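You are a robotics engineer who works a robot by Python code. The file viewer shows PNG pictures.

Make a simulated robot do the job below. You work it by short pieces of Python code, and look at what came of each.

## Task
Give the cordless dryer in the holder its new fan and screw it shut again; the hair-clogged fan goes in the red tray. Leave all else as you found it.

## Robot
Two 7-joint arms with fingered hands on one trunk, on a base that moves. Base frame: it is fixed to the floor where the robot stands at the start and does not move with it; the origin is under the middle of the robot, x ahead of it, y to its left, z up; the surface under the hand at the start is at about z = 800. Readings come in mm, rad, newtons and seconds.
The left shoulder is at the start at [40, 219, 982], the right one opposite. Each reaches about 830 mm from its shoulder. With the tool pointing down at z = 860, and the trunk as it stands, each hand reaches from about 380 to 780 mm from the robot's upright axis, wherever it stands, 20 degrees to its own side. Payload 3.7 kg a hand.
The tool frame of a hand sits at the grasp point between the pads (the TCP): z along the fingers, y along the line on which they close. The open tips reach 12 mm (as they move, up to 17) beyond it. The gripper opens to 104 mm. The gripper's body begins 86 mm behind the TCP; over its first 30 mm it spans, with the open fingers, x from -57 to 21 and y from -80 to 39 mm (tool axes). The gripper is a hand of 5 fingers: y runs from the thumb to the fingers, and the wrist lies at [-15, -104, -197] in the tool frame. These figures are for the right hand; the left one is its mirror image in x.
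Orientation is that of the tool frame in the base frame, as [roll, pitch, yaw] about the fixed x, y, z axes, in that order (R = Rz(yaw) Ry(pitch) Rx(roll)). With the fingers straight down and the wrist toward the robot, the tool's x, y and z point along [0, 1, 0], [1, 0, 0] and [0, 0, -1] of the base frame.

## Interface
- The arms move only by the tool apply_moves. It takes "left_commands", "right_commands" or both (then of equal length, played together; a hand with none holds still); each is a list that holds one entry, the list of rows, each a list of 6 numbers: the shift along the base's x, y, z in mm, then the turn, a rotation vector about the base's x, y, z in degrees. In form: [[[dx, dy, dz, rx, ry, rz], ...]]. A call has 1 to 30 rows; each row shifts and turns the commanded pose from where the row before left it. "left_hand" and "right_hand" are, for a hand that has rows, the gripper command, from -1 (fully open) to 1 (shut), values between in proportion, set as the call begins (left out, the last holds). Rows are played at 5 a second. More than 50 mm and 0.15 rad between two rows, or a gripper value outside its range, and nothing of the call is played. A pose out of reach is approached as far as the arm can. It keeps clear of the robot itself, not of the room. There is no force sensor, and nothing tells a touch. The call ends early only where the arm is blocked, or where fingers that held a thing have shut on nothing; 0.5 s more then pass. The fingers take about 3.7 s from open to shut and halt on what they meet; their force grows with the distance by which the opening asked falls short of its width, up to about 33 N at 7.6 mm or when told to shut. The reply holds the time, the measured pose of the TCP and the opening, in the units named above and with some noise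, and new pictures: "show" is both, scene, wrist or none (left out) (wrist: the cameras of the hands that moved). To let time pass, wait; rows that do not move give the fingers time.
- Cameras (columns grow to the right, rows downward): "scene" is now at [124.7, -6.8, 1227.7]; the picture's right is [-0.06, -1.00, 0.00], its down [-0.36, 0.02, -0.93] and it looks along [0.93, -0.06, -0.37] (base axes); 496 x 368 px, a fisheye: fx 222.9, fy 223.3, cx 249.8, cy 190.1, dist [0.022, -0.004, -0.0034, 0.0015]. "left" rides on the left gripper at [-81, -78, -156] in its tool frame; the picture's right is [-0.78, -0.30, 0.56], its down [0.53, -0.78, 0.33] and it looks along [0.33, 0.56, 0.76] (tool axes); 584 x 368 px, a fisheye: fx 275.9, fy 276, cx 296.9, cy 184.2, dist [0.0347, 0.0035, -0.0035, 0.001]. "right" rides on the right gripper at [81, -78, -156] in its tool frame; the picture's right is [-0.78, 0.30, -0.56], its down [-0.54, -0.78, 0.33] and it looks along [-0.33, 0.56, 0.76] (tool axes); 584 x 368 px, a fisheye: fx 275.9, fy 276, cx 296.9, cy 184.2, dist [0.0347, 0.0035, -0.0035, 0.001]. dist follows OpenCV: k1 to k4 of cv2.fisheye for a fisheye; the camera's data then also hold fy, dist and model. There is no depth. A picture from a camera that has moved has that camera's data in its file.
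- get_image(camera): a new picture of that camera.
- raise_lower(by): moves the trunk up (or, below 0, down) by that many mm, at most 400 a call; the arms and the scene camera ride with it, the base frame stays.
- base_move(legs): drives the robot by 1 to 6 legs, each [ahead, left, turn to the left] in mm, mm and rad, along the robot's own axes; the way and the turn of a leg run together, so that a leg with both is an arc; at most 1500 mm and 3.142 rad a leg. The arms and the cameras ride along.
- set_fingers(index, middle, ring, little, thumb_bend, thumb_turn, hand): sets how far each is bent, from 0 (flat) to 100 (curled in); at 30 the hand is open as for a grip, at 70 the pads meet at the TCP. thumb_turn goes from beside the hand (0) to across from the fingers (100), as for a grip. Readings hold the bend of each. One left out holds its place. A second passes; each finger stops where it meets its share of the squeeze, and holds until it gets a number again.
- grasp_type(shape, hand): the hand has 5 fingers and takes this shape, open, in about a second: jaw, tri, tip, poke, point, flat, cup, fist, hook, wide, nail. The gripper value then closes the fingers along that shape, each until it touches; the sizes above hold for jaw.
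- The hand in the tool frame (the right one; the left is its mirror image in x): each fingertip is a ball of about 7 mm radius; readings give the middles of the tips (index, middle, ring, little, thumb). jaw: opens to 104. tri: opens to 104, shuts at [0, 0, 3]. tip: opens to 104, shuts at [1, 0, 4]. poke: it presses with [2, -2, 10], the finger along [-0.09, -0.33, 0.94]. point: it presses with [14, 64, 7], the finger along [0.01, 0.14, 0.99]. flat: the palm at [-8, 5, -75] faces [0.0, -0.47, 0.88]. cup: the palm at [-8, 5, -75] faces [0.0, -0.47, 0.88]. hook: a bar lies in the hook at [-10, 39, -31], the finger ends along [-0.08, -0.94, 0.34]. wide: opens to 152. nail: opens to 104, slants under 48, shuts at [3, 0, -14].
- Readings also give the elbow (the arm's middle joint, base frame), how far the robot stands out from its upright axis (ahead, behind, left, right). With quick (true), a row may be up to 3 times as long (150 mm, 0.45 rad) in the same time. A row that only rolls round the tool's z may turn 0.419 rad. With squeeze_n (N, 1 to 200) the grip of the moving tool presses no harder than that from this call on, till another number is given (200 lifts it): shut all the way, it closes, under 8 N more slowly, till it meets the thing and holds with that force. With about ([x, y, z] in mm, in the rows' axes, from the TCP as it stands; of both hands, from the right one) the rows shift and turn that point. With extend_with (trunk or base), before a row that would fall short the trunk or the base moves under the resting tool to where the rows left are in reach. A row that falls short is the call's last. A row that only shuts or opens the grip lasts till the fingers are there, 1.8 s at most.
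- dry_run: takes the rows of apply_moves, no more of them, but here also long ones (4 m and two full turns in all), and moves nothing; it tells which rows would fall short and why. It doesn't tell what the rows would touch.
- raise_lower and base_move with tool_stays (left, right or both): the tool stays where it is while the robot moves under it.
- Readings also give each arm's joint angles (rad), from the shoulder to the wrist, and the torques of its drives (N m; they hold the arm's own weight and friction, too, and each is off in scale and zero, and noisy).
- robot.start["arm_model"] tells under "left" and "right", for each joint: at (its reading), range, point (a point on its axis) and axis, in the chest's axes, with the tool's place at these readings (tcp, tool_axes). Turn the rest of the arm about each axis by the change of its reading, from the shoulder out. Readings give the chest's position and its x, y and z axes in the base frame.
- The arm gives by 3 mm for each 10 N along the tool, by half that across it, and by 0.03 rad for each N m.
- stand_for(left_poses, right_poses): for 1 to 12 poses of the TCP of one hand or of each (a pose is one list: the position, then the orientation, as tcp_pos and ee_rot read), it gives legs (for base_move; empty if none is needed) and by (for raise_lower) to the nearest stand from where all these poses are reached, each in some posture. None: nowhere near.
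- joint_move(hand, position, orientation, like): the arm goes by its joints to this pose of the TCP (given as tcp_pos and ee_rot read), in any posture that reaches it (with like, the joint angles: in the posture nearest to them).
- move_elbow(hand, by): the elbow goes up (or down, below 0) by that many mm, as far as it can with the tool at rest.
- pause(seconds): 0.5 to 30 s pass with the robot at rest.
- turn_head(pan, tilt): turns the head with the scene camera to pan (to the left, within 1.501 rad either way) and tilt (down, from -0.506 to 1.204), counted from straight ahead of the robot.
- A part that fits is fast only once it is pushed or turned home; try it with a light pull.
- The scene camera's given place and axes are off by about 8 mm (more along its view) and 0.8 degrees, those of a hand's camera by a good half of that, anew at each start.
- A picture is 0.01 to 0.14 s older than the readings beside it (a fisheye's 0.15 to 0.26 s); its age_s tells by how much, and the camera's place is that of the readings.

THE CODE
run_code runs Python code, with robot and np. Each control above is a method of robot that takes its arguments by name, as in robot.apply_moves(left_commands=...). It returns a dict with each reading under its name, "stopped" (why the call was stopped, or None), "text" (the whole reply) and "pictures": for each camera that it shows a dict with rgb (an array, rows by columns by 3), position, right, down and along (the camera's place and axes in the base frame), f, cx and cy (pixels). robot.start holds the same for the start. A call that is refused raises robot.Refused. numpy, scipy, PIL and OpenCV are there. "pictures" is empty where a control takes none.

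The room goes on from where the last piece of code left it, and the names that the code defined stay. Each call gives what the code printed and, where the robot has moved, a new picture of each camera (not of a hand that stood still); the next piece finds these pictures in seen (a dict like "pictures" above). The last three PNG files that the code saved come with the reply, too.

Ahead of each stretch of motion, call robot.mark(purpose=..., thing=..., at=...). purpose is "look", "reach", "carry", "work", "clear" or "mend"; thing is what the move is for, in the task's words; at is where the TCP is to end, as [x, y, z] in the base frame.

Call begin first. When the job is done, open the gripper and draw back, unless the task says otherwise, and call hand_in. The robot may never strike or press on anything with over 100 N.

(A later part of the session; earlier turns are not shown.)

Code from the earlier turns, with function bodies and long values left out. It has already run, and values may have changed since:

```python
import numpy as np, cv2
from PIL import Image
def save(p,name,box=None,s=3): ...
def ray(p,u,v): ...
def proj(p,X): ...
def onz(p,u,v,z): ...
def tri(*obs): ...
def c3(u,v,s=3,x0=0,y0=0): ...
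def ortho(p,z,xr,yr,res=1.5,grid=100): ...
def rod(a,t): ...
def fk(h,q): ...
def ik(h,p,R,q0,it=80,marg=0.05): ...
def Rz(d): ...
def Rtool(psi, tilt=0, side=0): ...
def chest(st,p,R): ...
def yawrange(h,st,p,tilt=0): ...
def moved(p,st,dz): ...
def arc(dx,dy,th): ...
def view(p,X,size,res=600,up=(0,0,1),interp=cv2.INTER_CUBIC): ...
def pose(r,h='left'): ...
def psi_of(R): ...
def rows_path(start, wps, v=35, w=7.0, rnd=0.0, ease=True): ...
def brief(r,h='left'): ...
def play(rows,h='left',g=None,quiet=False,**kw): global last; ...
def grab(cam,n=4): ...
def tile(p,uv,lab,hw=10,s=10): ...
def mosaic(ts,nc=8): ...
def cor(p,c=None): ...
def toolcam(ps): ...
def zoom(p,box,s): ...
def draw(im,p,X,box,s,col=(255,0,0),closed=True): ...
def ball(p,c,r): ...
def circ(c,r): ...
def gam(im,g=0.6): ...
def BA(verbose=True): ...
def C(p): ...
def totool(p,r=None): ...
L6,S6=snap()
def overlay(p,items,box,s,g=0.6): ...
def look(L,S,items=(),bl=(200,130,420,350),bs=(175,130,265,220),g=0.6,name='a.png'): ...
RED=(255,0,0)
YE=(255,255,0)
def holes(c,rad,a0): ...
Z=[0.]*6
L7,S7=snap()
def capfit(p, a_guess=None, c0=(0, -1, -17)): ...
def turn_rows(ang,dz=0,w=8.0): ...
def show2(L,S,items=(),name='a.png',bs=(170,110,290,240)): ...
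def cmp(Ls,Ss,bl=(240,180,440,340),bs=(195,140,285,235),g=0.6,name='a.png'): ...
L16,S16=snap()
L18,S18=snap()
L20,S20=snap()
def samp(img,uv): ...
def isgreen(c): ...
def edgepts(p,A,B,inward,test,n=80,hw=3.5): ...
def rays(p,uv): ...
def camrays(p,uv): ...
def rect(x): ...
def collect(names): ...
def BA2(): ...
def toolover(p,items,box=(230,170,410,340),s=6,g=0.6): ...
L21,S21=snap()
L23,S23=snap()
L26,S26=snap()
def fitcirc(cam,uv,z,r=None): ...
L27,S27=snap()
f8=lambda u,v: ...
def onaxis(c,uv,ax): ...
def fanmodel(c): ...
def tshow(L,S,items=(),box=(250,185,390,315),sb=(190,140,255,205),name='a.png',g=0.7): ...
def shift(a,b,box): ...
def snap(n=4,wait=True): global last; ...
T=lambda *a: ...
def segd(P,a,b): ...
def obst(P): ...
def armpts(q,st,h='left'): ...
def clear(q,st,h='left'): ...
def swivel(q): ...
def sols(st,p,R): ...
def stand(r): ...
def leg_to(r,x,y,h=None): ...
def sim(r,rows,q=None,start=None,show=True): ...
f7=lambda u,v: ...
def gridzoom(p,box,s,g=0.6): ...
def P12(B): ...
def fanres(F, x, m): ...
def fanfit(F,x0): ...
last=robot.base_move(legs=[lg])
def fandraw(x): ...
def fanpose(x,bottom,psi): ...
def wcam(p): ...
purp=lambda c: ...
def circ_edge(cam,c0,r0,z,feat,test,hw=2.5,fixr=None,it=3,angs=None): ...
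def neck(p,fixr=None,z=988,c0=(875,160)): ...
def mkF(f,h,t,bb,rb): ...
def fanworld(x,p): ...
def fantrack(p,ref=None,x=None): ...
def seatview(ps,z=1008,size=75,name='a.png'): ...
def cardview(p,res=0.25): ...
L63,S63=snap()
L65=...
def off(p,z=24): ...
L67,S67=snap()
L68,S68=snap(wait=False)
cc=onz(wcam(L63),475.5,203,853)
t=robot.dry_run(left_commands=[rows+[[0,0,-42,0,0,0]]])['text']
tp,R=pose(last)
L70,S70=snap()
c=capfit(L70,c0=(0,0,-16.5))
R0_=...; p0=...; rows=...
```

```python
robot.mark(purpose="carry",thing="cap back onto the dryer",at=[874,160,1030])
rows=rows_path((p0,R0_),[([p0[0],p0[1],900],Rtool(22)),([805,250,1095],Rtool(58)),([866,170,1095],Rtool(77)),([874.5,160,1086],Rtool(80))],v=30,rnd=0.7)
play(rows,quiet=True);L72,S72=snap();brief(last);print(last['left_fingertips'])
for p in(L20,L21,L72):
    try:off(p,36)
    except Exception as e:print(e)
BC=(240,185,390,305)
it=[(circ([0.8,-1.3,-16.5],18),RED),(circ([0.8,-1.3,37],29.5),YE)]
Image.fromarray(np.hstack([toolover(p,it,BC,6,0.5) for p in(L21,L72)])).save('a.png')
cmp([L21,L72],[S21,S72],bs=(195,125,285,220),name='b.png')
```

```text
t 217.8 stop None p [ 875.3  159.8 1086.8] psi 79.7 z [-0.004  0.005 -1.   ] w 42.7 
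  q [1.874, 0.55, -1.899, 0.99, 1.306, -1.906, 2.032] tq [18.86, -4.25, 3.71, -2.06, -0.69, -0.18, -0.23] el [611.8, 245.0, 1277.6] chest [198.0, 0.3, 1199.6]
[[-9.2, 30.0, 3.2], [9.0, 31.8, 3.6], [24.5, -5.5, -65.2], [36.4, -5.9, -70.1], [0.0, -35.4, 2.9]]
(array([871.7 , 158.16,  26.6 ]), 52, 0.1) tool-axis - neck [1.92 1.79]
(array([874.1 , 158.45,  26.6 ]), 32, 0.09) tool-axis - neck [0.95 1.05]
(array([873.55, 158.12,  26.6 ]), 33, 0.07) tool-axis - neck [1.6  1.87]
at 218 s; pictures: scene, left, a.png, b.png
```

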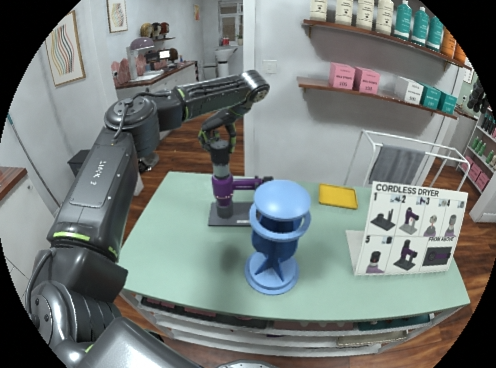

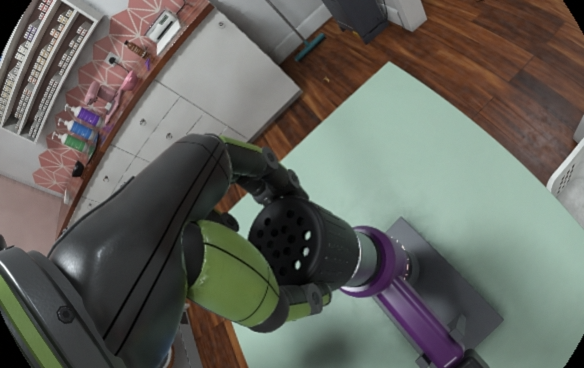

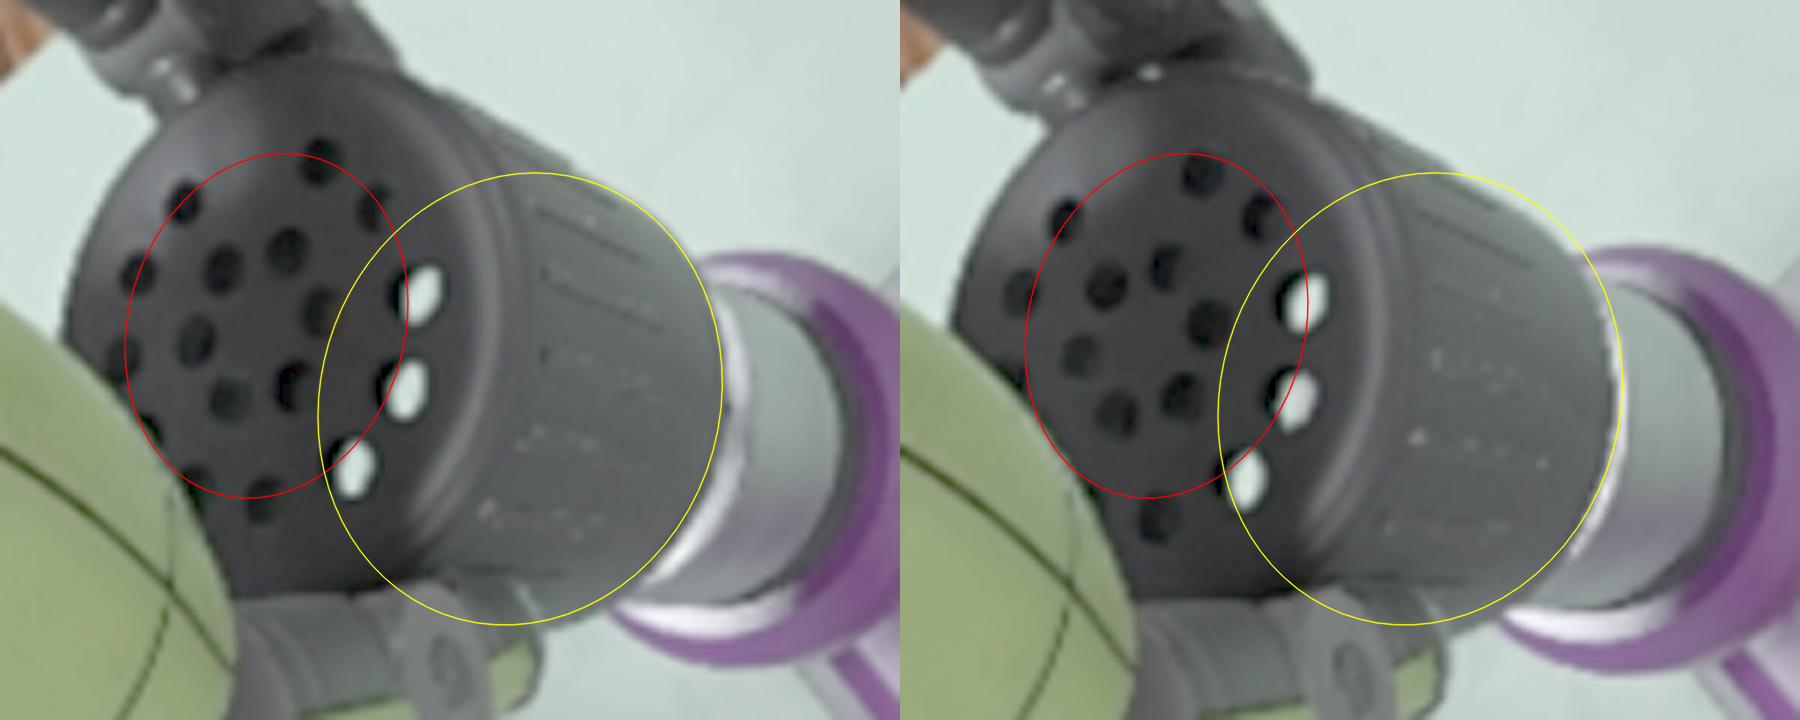

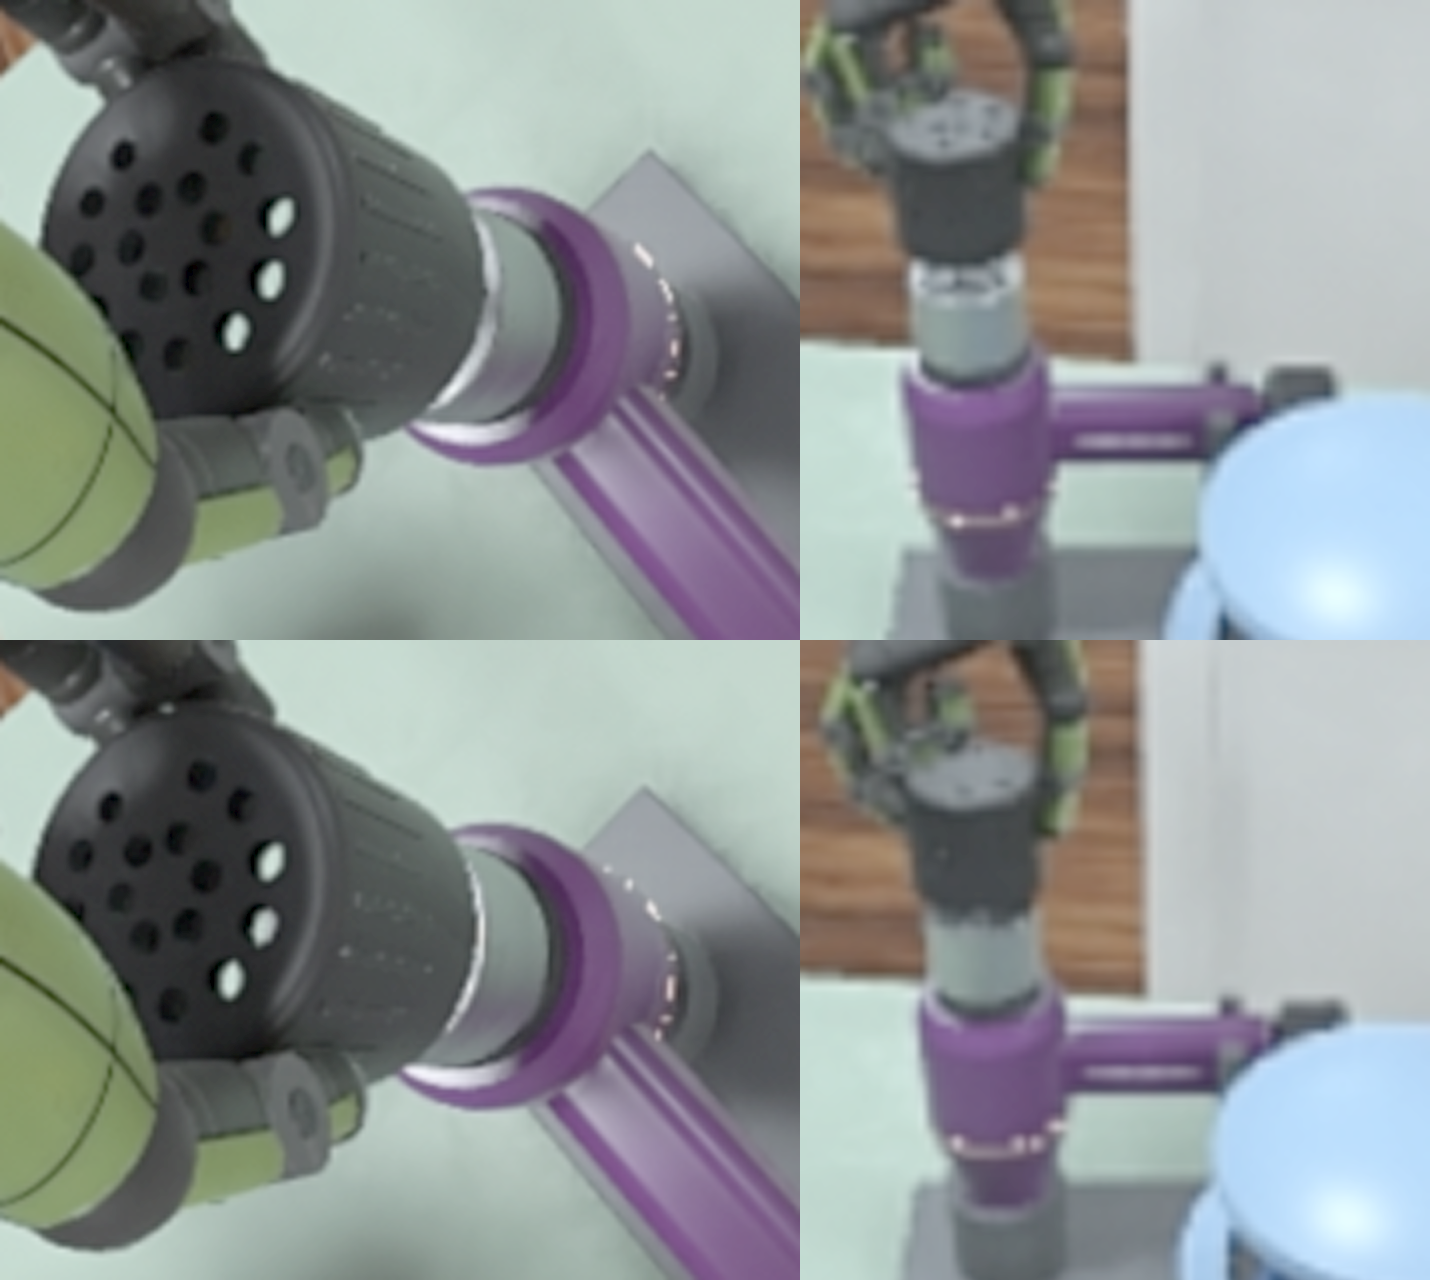

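```python
play([[0.35,0,-3,0,0,0],[0.35,0,-4,0,0,0]]+[[0,0,-d,0,0,0] for d in(3,2.5,2.5,2.5,2.5,2)],quiet=True)
L73,S73=snap();brief(last);off(L73,36);print(shift(L72,L73,(255,200,300,262)))
cmp([L72,L73],[S72,S73],bs=(195,125,285,220))
```

```text
t 220.2 stop None p [ 876.1  158.6 1065.3] psi 79.7 z [-0.004  0.005 -1.   ] w 42.7 
  q [1.836, 0.559, -1.894, 1.005, 1.293, -1.88, 2.058] tq [19.01, -4.16, 3.92, -1.8, -0.63, -0.19, -0.26] el [613.9, 246.3, 1267.9] chest [198.0, 0.3, 1199.6]
(array([873.36, 157.49,  26.6 ]), 41, 0.05) tool-axis - neck [2.59 1.3 ]
(array([ 0.004, -0.025], dtype=float32), 0.993)
at 220 s; pictures: scene, left, a.png
```

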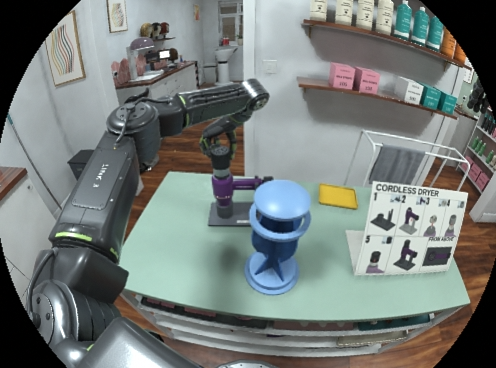

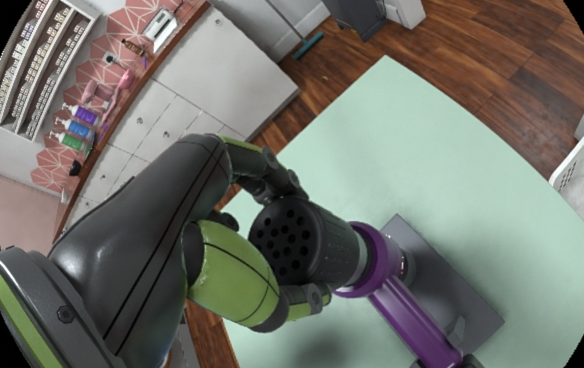

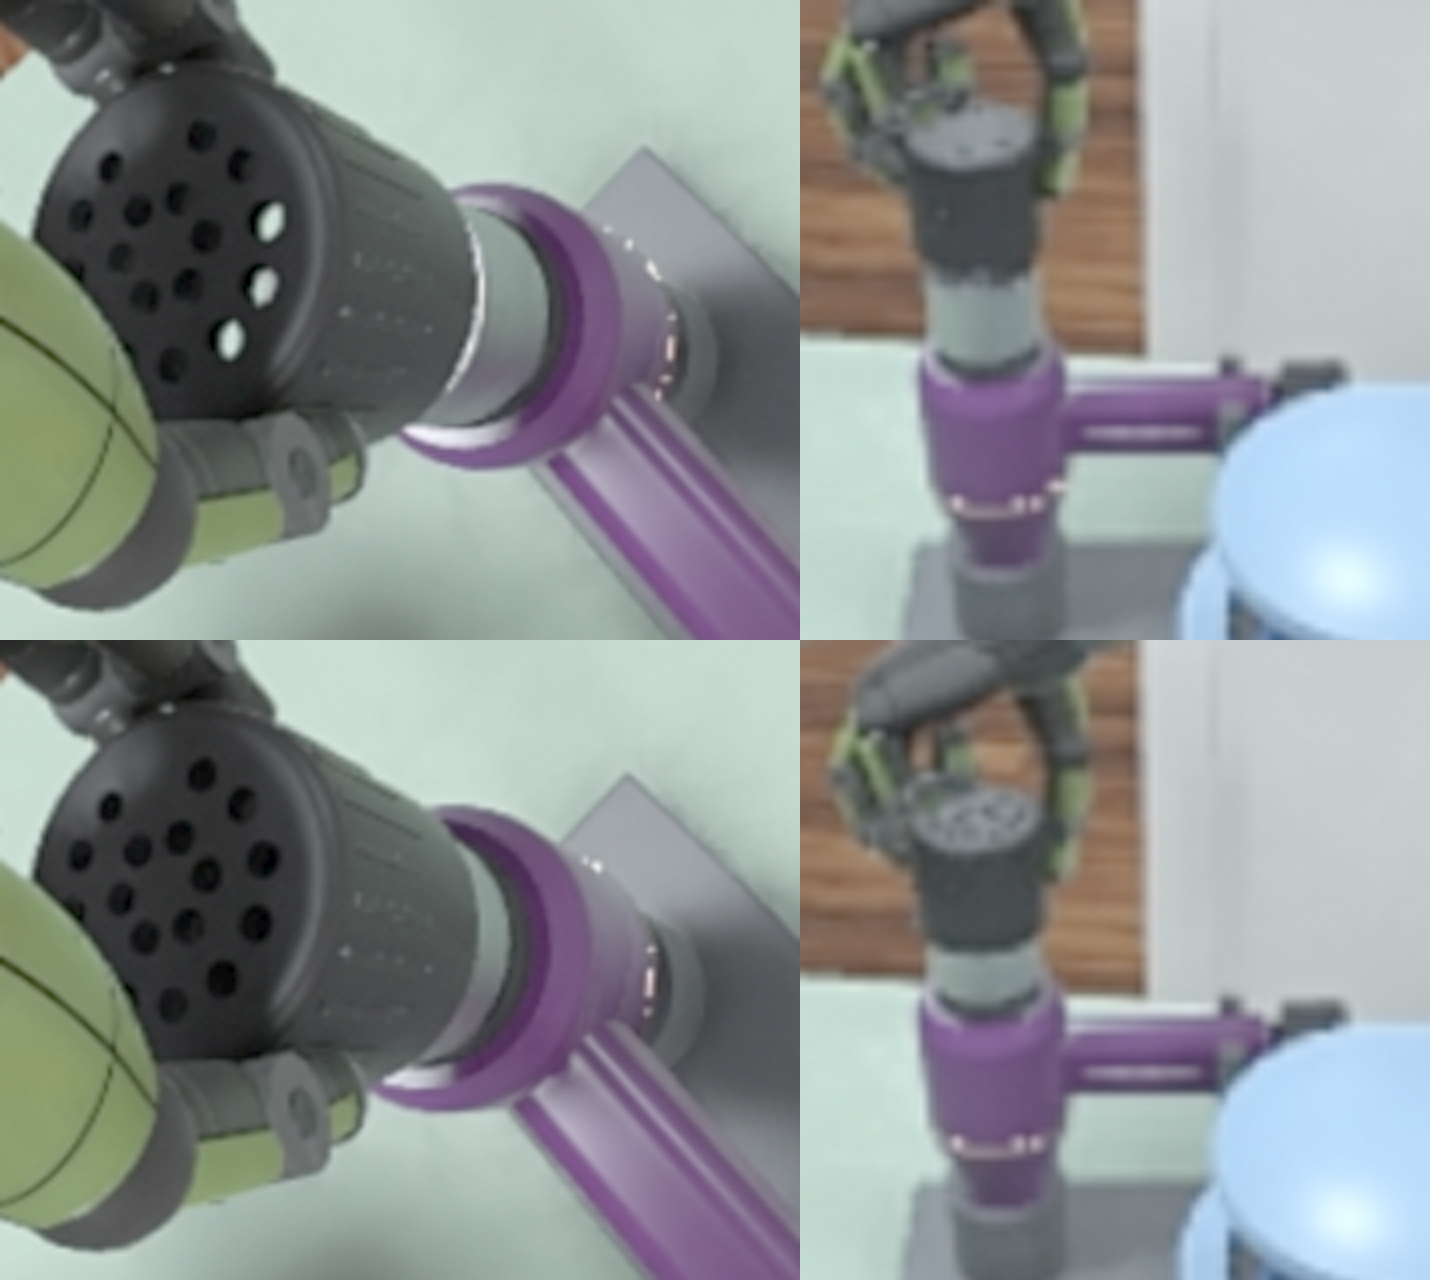

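```python
CC=np.array([1.8,-2.2,0])
ab=lambda:[float(v) for v in pose(last)[1]@CC]
play([[0,0.1,-d,0,0,a] for d,a in((4,2),(6,4),(6,5),(6,5),(5,3),(3,1),(2.5,0))],about=ab())
if last['left_joint torques'][0]>17:
    play([[0,0,-2,0,0,0]]*3,quiet=True)
L74,S74=snap();brief(last);print(shift(L72,L74,(255,200,300,262)))
cmp([L16,L74],[S16,S74])
```

```text
t 222.3 stop None p [ 874.9  161.8 1033.5] psi 99.8 z [-0.005  0.004 -1.   ] w 42.7 
  q [1.719, 0.433, -1.859, 0.702, 1.337, -1.965, 2.238] tq [20.27, -2.35, 2.42, -1.62, -0.52, -0.39, -0.29] el [623.4, 204.1, 1235.5] chest [198.2, 0.1, 1199.6]
   ["left joints allow a turn about the tool's z of: [3.491, -0.175]"]
t 223.6 stop None p [ 875.1  162.5 1031.5] psi 99.9 z [-0.001  0.001 -1.   ] w 42.7 
  q [1.716, 0.436, -1.854, 0.71, 1.333, -1.96, 2.248] tq [15.05, -3.7, 1.62, -1.85, 0.21, -0.21, -0.41] el [620.9, 206.2, 1237.4] chest [196.9, -2.0, 1199.3]
(array([-0.249, -0.033], dtype=float32), 0.964)
at 224 s; pictures: scene, left, a.png
```

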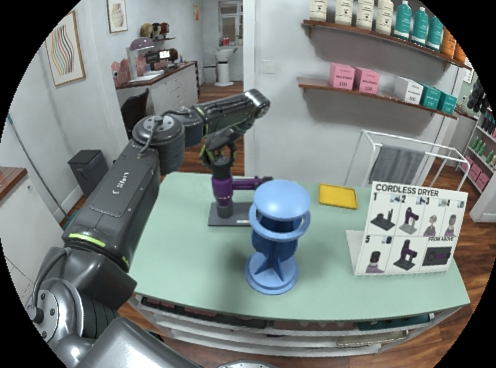

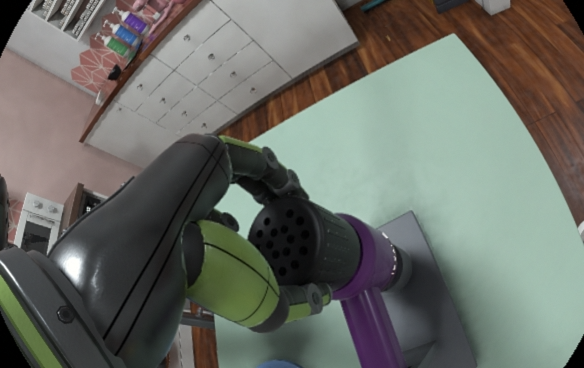

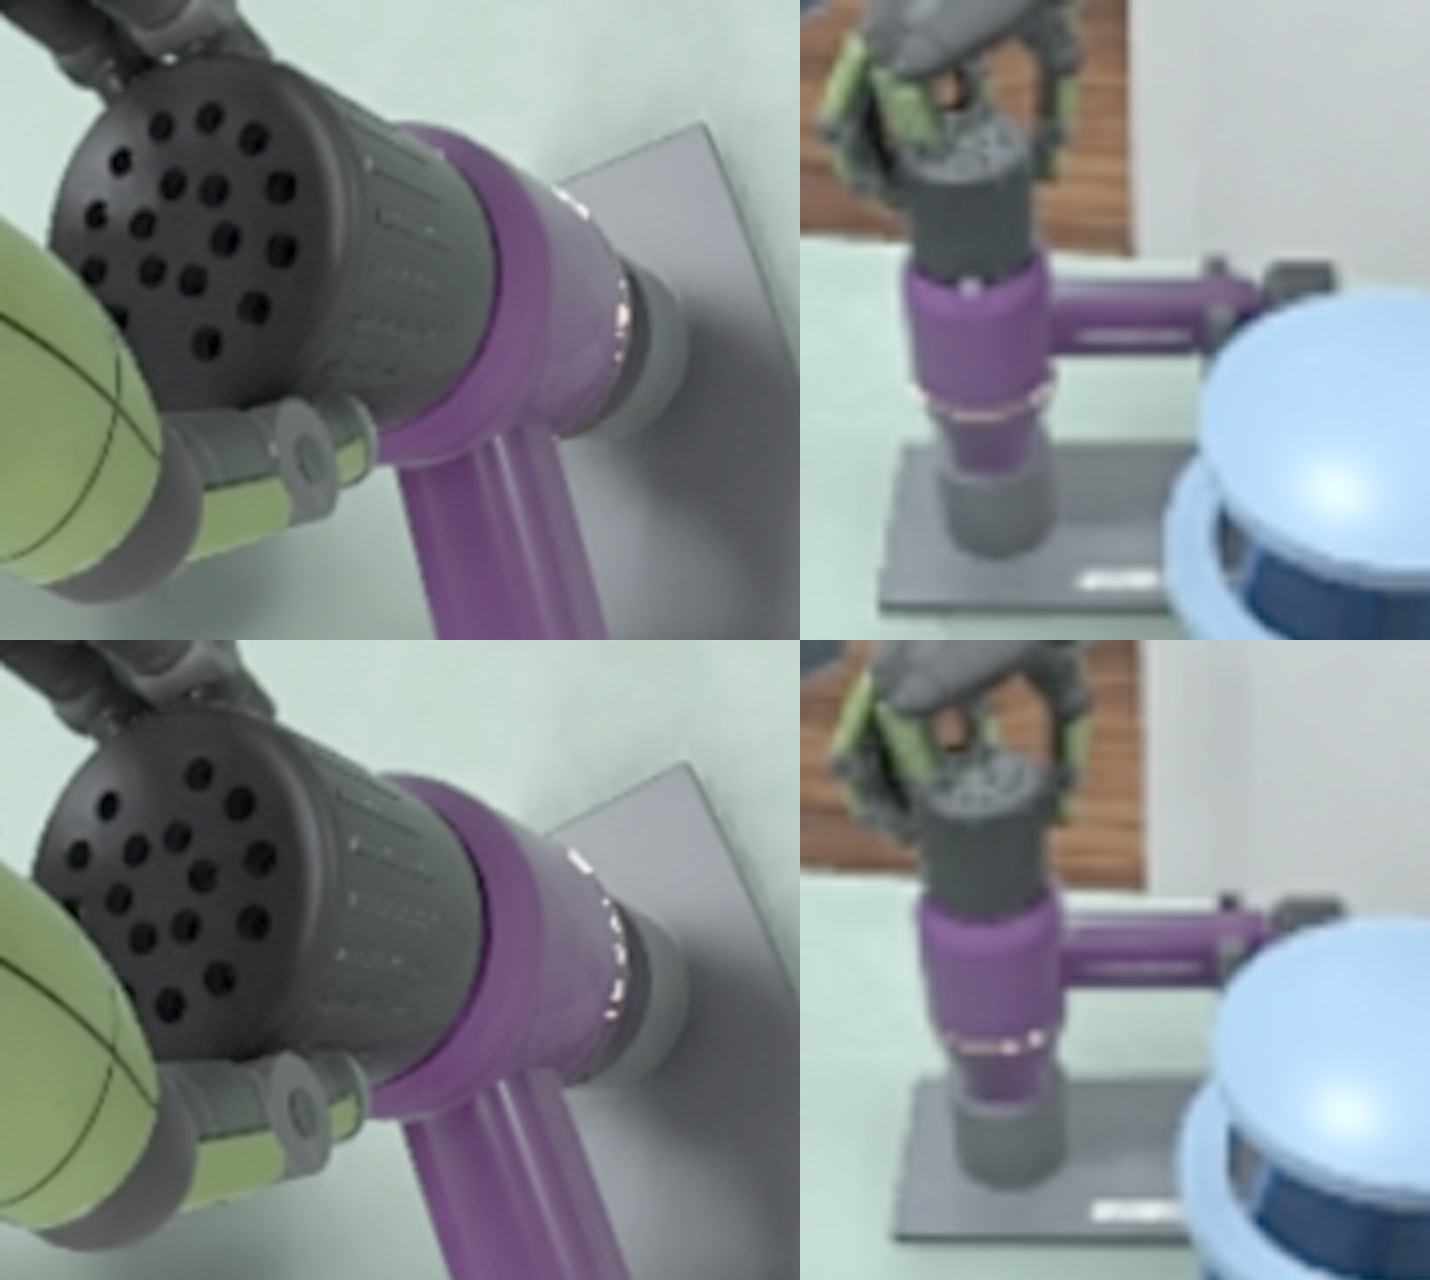

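```python
robot.mark(purpose="work",thing="screw the dryer's cap shut",at=[874,160,1023])
play(turn_rows(-190,-0.4),about=ab())
L75,S75=snap(wait=False);print(last['left_fingertips'],capfit(L75,c0=(1.5,-2.5,-18.5)))
cmp([L18,L75],[S18,S75])
```

```text
t 229.2 stop None p [ 871.4  157.7 1028.3] psi -89.8 z [ 0.003 -0.002 -1.   ] w 42.4 
  q [1.623, 0.827, -1.571, 0.757, 2.19, -1.442, -1.318] tq [14.48, -3.75, 3.42, -0.24, 0.55, 0.15, -0.39] el [597.3, 322.5, 1212.6] chest [196.9, -0.4, 1200.8]
   ["left joints allow a turn about the tool's z of: [0.175, -3.491]"]
[[-9.5, 30.1, 4.3], [7.6, 32.8, 4.3], [24.7, -4.3, -64.9], [36.4, -5.9, -70.1], [0.0, -35.4, 2.9]] (array([  1.9,  -2.8, 344.8]), -170)
at 229 s; pictures: scene, left, a.png
```

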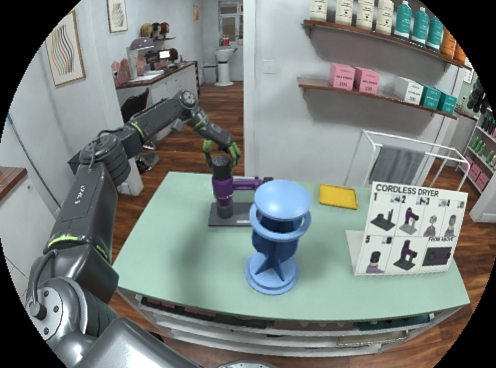

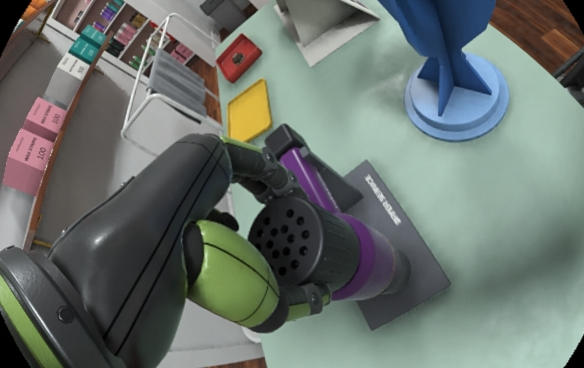

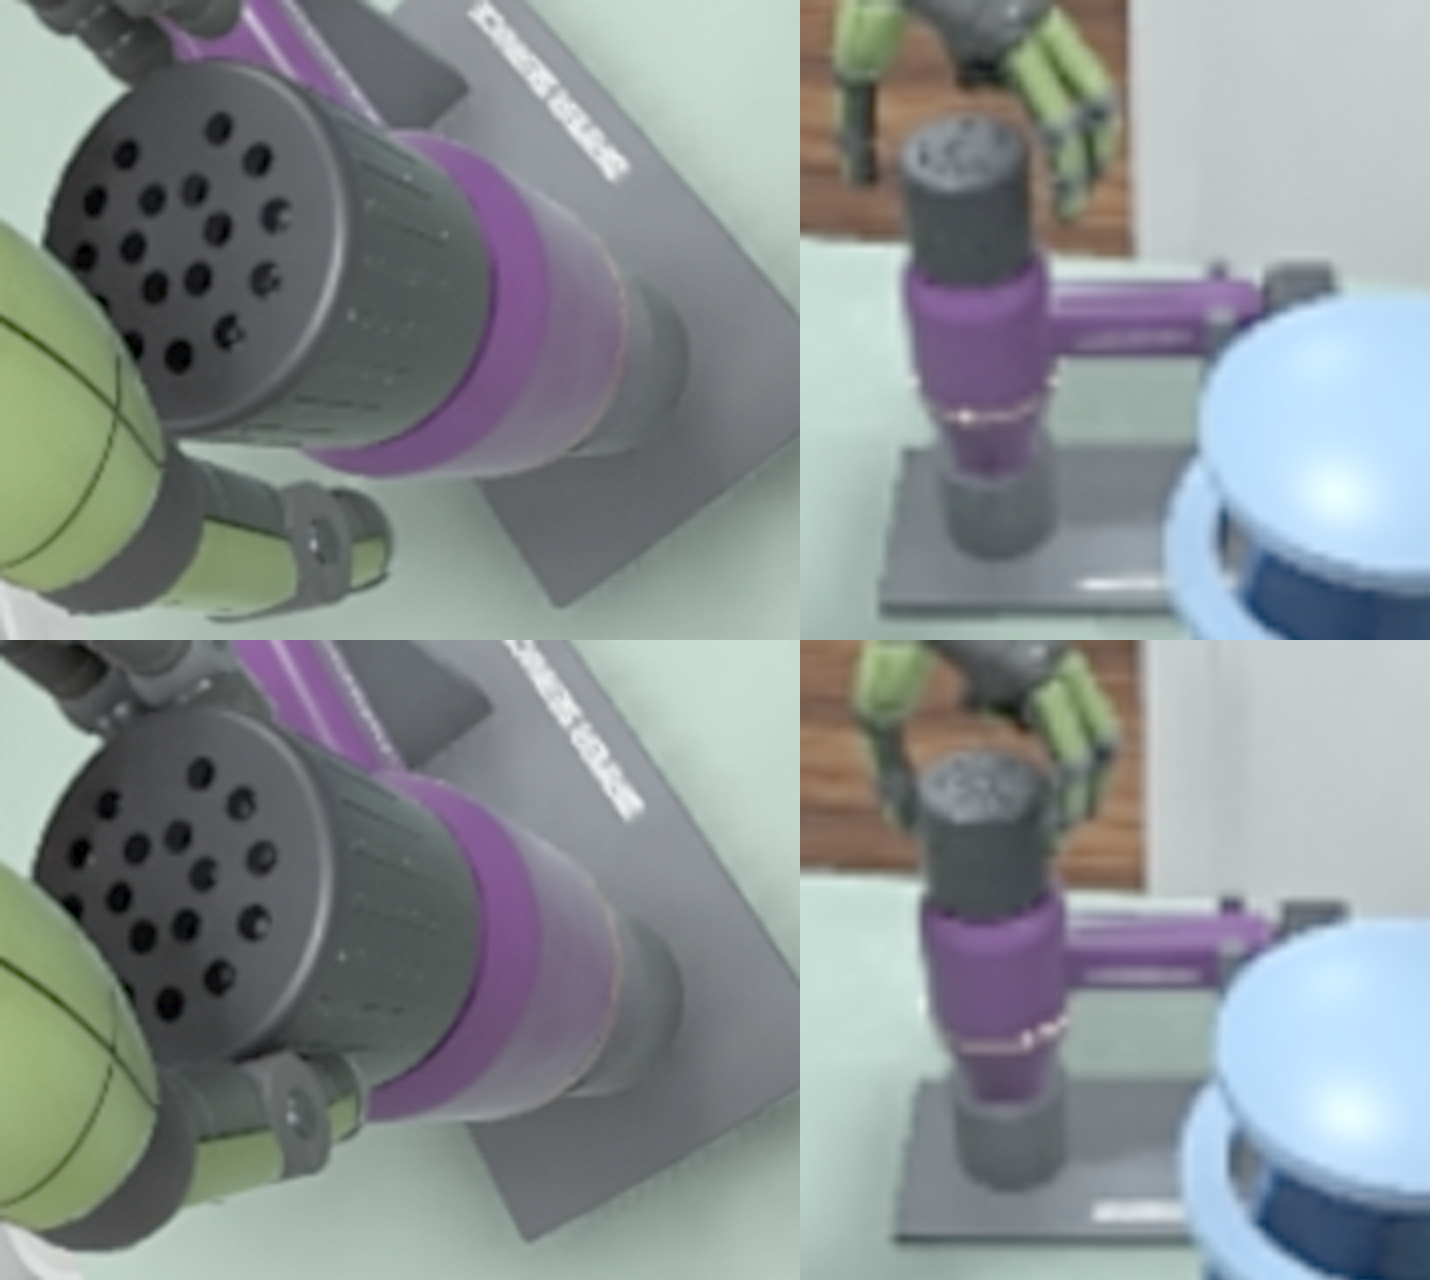

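```python
def regrip(z,psi=100):
    play([Z],g=-0.55,quiet=True);p0,R0_=pose(last);brief(last);La,Sa=snap(wait=False)
    ang=psi-psi_of(R0_);d=np.array([873.8,159.8,z])-p0
    play(rows_path((np.zeros(3),np.eye(3)),[(d*min(1,k/1.0),Rz(ang*k/4)) for k in range(1,5)],w=13))
    play([Z],g=1,quiet=True);Lb,Sb=snap(wait=False);print('gripped',last['left_fingertips'],capfit(Lb,c0=(1,-1,-16.5)))
    return La,Sa,Lb
L76,S76,L77=regrip(1030.5)
play(turn_rows(-190,-3.0))
L78,S78=snap(wait=False);print(last['left_fingertips'],capfit(L78,c0=(1,-1,-16.5)))
cmp([L76,L78],[S76,S78])
```

```text
t 231.3 stop None p [ 873.   158.4 1026.9] psi -89.9 z [ 0.001 -0.002 -1.   ] w 81.5 
  q [1.618, 0.824, -1.569, 0.754, 2.192, -1.44, -1.323] tq [16.77, -3.39, 4.39, -1.0, 0.71, 0.24, -0.32] el [594.3, 322.3, 1212.1] chest [197.4, -0.4, 1200.8]
   ["left joints allow a turn about the tool's z of: [0.175, -3.491]"]
t 236.1 stop None p [ 871.6  159.7 1030.1] psi 100.0 z [-0.003  0.001 -1.   ] w 81.5 
  q [1.721, 0.442, -1.871, 0.735, 1.356, -1.96, 2.267] tq [20.4, -3.17, 3.13, -1.19, -0.55, -0.22, -0.31] el [622.8, 206.8, 1240.9] chest [198.5, -1.4, 1202.4]
   ["left joints allow a turn about the tool's z of: [3.491, -0.175]"]
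gripped [[-8.9, 33.3, 2.8], [10.3, 33.0, 4.3], [24.5, -6.3, -60.6], [36.2, -8.5, -65.7], [-0.2, -33.1, 3.2]] (array([ -1.3,  -0. , 322.6]), -145)
t 243.9 stop None p [ 874.   160.2 1028.3] psi -90.1 z [ 0.007  0.002 -1.   ] w 42.2 
  q [1.632, 0.82, -1.587, 0.744, 2.199, -1.447, -1.337] tq [15.0, -2.95, 3.22, 0.7, 0.9, -0.61, -0.08] el [596.4, 318.7, 1213.9] chest [198.6, 0.1, 1199.2]
   ["left joints allow a turn about the tool's z of: [0.175, -3.491]"]
[[-8.9, 33.3, 2.8], [8.1, 30.5, 4.5], [25.1, -3.2, -66.0], [37.7, -4.4, -71.0], [-0.9, -33.6, 2.8]] (array([ -2.7,  -0.6, 322.7]), -237)
at 244 s; pictures: scene, a.png
```

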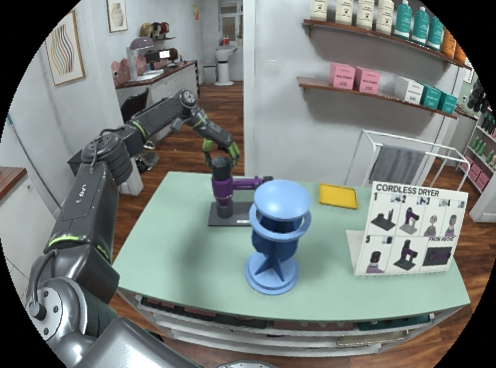

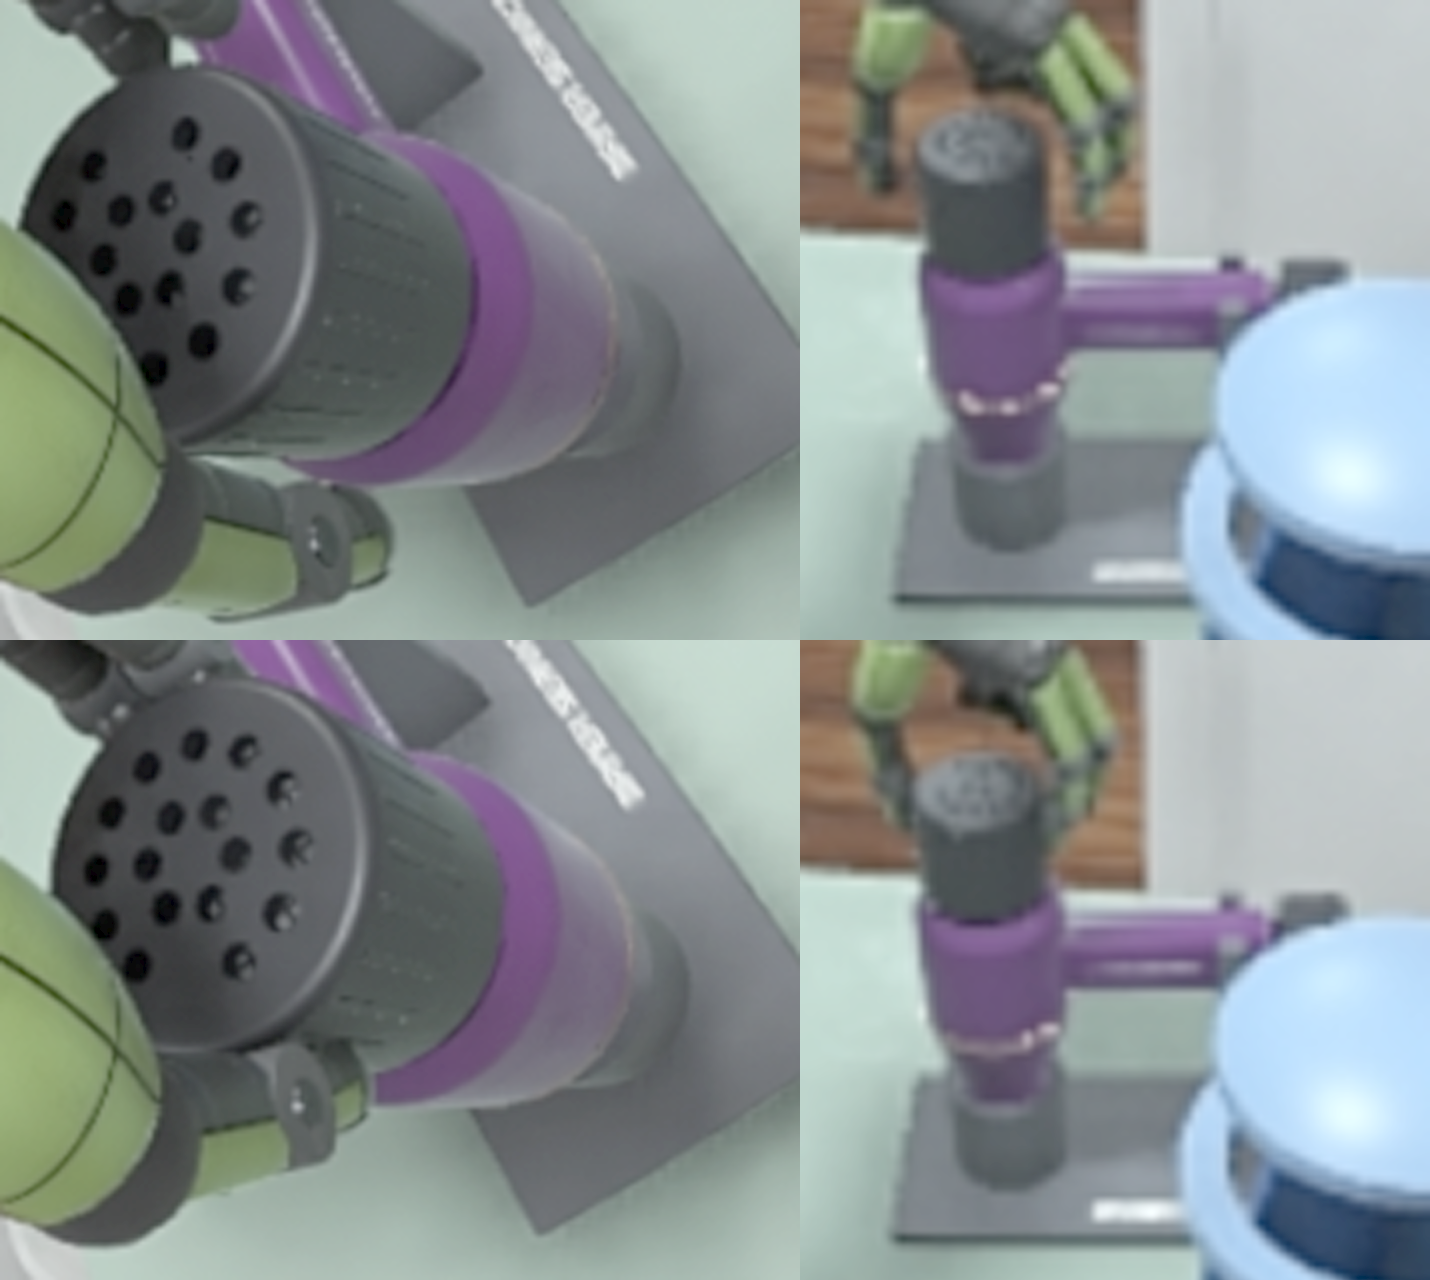

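```python
robot.mark(purpose="work",thing="screw the dryer's cap shut",at=[873.8,159.8,1024.5])
La3,Sa3,Lb3=regrip(1026.3)
brief(last)
play(turn_rows(-190,-2.0))
Lc3,Sc3=snap(wait=False)
print(capfit(Lc3,c0=(1,-1,-16.5)))
cmp([La3,Lb3,Lc3,L7],[Sa3,Sa3,Sc3,S6])
```

```text
t 246.3 stop None p [ 872.7  158.3 1027.9] psi -90.1 z [ 0.001 -0.    -1.   ] w 80.2 
  q [1.628, 0.819, -1.585, 0.742, 2.203, -1.45, -1.332] tq [18.03, -3.37, 4.33, -0.32, 0.61, 0.31, -0.27] el [595.8, 322.7, 1212.8] chest [198.1, -0.9, 1199.7]
   ["left joints allow a turn about the tool's z of: [0.175, -3.491]"]
t 250.4 stop None p [ 873.3  159.9 1026.4] psi 100.1 z [ 0.002  0.001 -1.   ] w 80.2 
  q [1.735, 0.431, -1.929, 0.724, 1.403, -1.934, 2.272] tq [19.95, -2.96, 2.93, -1.72, -0.52, -0.23, -0.26] el [622.1, 200.6, 1244.5] chest [198.5, -0.5, 1200.9]
   ["left joints allow a turn about the tool's z of: [3.491, -0.175]"]
gripped [[-9.9, 32.3, 3.7], [8.2, 32.7, 4.4], [24.8, -6.8, -64.2], [37.6, -5.6, -68.9], [-0.2, -33.8, 3.4]] (array([0.5, 0.2, 4.7]), -131)
t 253.0 stop None p [ 873.5  160.7 1026.3] psi 99.9 z [-0.003 -0.002 -1.   ] w 43.1 
  q [1.733, 0.435, -1.927, 0.724, 1.405, -1.934, 2.267] tq [21.24, -1.99, 2.67, -2.07, -0.87, -0.37, -0.2] el [623.8, 207.1, 1241.3] chest [198.7, -0.6, 1200.9]
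   ["left joints allow a turn about the tool's z of: [3.491, -0.175]"]
t 258.5 stop None p [ 874.   160.8 1024.6] psi -89.9 z [ 0.    -0.001 -1.   ] w 43.2 
  q [1.641, 0.819, -1.639, 0.73, 2.243, -1.435, -1.353] tq [16.85, -3.52, 3.52, -0.47, 0.52, -0.02, -0.31] el [596.4, 319.3, 1215.2] chest [198.7, 0.0, 1201.4]
   ["left joints allow a turn about the tool's z of: [0.175, -3.491]"]
(array([  0.4,   0.4, 154.5]), -198)
at 259 s; pictures: scene, left
```

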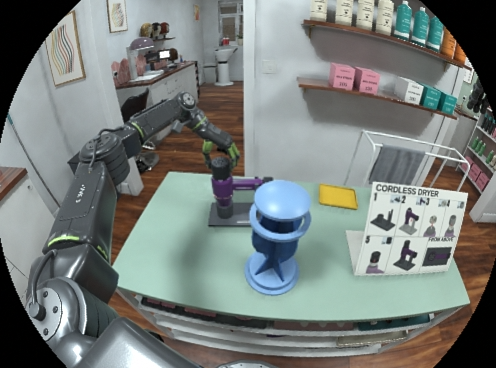

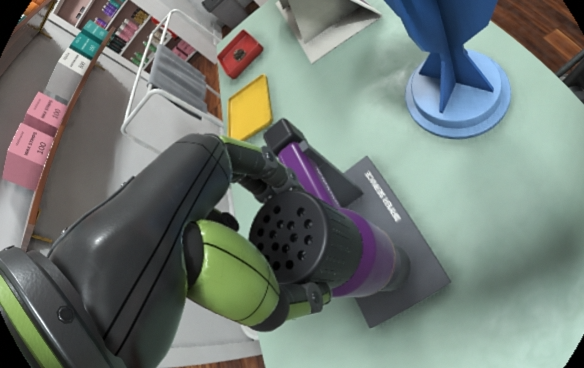

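View a.png

```text
The path a.png is not an absolute path, it should start with `/`. Maybe you meant /a.png?
```

```python
import os;print(os.getcwd())
cmp([La3,Lc3,L7],[Sa3,Sc3,S6],name='a.png')
```

```text
/workdir/runs/start0
at 259 s; pictures: a.png
```

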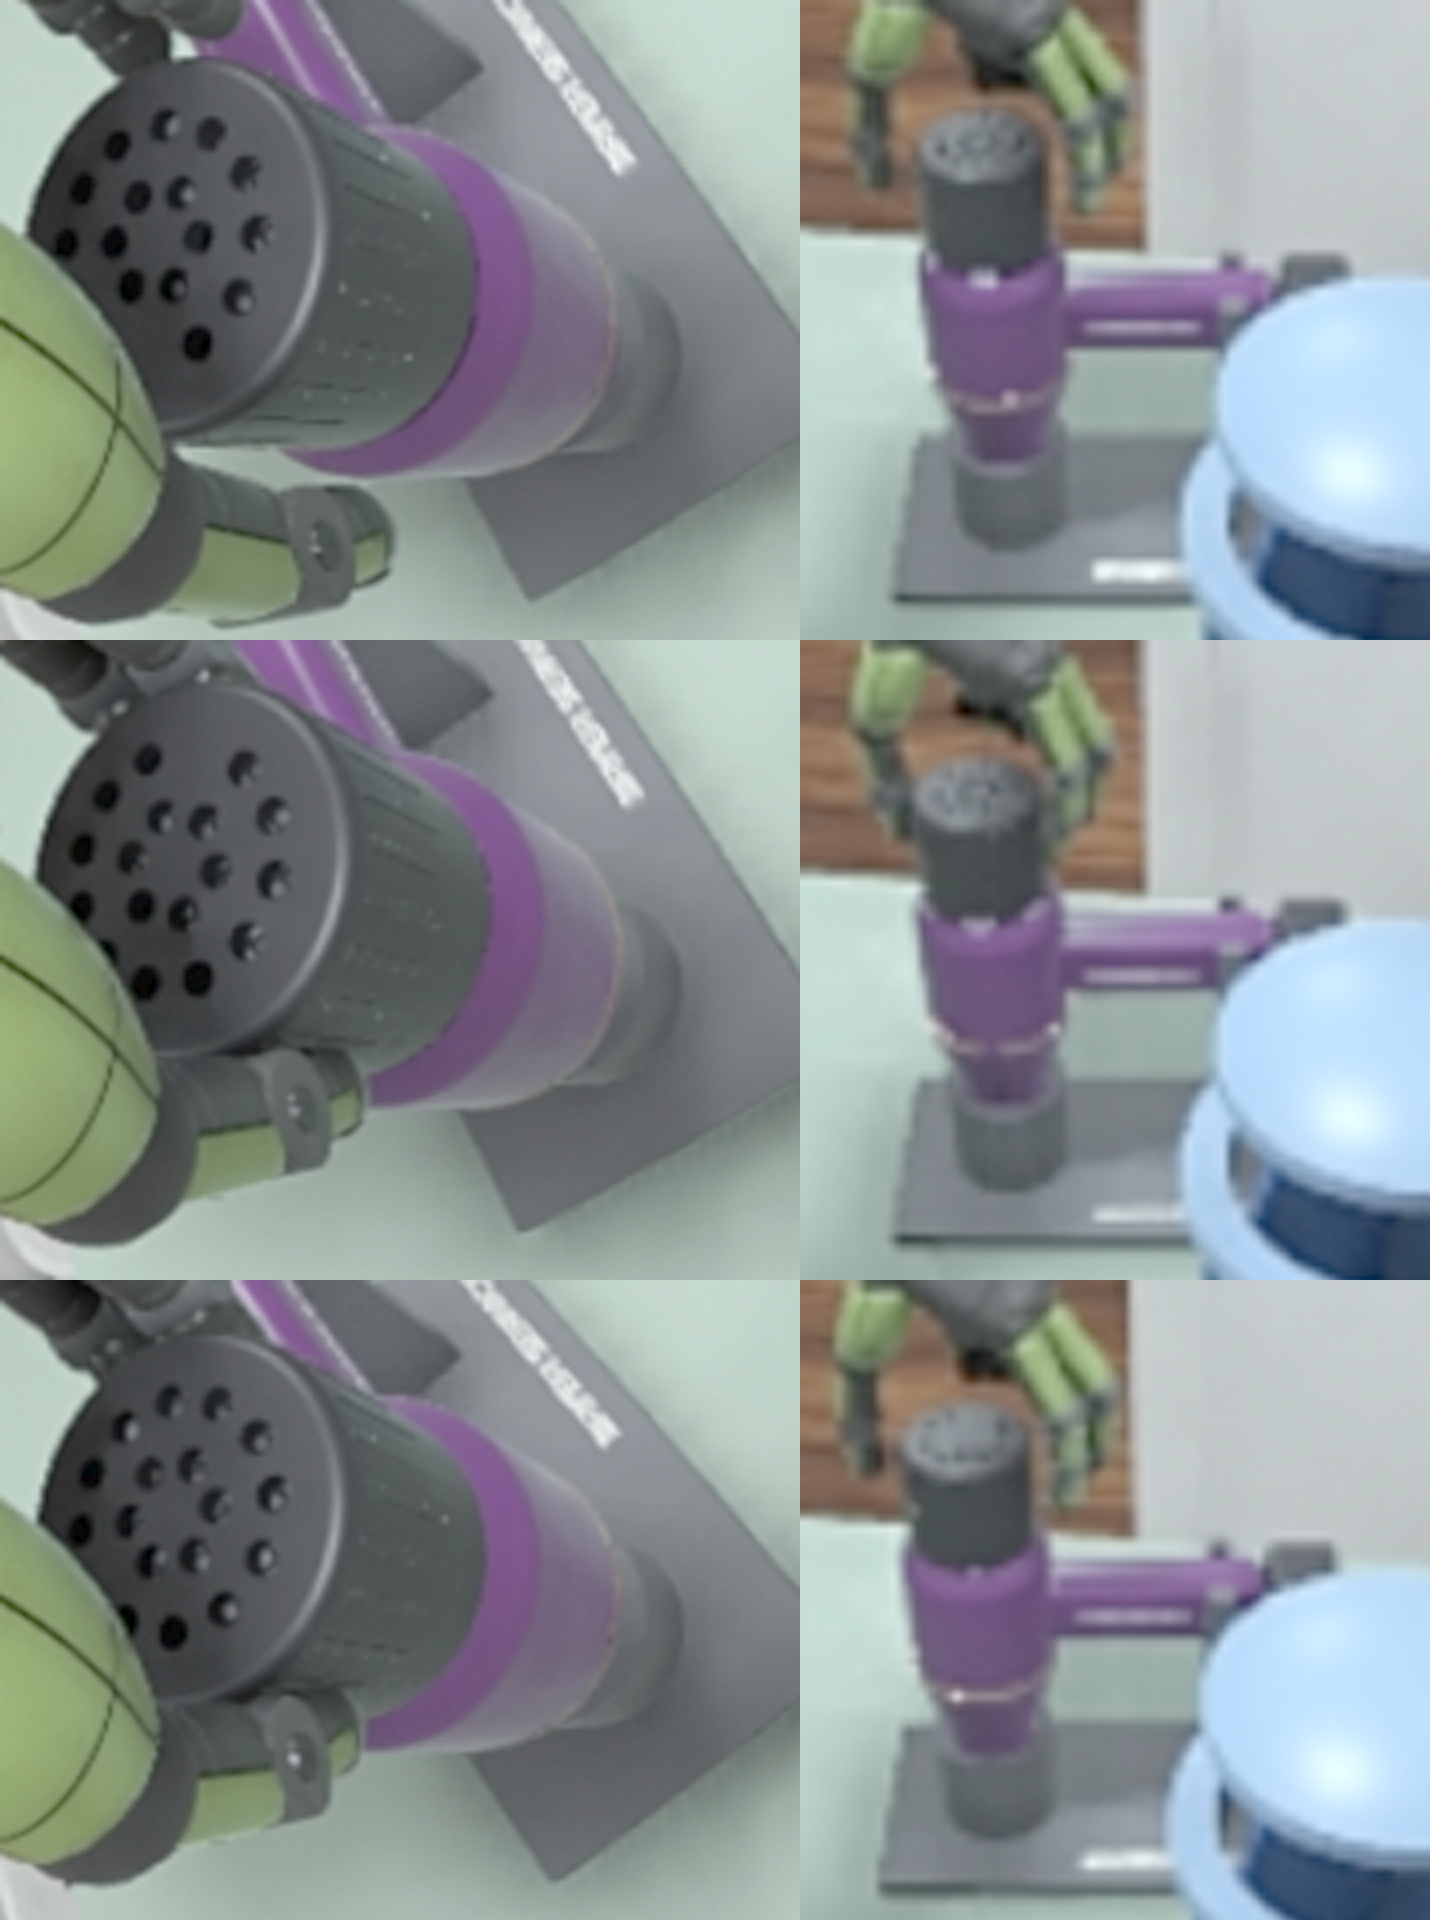

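```python
La4,Sa4,Lb4=regrip(1024.5)
brief(last)
play(turn_rows(-100,-0.7))
Lc4,Sc4=snap(wait=False)
print(capfit(Lc4,c0=(1,-1,-16.5)),last['left_fingertips'])
cmp([Lb4,Lc4],[Sa4,Sc4])
```

```text
t 260.6 stop None p [ 873.5  161.4 1023.8] psi -89.8 z [ 0.    -0.004 -1.   ] w 78.5 
  q [1.637, 0.819, -1.639, 0.733, 2.243, -1.431, -1.349] tq [16.93, -3.15, 4.58, -0.75, 0.63, 0.34, -0.24] el [598.2, 319.3, 1216.3] chest [197.8, -0.7, 1201.1]
   ["left joints allow a turn about the tool's z of: [0.175, -3.491]"]
t 265.2 stop None p [ 873.6  159.2 1025. ] psi 99.8 z [-0.004  0.002 -1.   ] w 78.5 
  q [1.74, 0.417, -1.972, 0.707, 1.442, -1.915, 2.264] tq [19.06, -3.89, 2.47, -2.36, -0.59, -0.19, -0.32] el [621.5, 199.9, 1243.6] chest [197.8, -1.8, 1201.1]
   ["left joints allow a turn about the tool's z of: [3.491, -0.175]"]
gripped [[-9.1, 34.9, 4.2], [9.9, 33.9, 4.6], [25.2, -7.5, -60.1], [36.0, -6.9, -65.9], [-0.1, -32.6, 2.8]] (array([ 1.8,  2.6, 13.8]), -114)
t 266.9 stop None p [ 873.5  158.9 1024.9] psi 99.9 z [-0.006  0.001 -1.   ] w 46.9 
  q [1.74, 0.417, -1.972, 0.709, 1.442, -1.915, 2.265] tq [20.08, -2.96, 2.82, -2.39, -0.48, -0.26, -0.28] el [621.5, 199.9, 1243.6] chest [197.8, -1.8, 1201.1]
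   ["left joints allow a turn about the tool's z of: [3.491, -0.175]"]
t 270.3 stop None p [ 874.4  159.9 1023.4] psi -0.3 z [-0.005  0.002 -1.   ] w 44.8 
  q [1.943, 1.004, -2.037, 1.555, 1.229, -1.033, 1.019] tq [14.25, -6.74, 6.76, -1.7, -0.66, 1.13, -0.18] el [556.2, 376.1, 1262.9] chest [195.9, 0.9, 1201.1]
   ["left joints allow a turn about the tool's z of: [1.745, -1.92]"]
(array([ 2. ,  2. , 15.5]), -134) [[-9.4, 33.9, 4.3], [9.9, 33.9, 4.6], [24.5, -4.5, -65.0], [36.7, -5.2, -69.6], [1.0, -31.6, 3.1]]
at 270 s; pictures: scene, left, a.png
```

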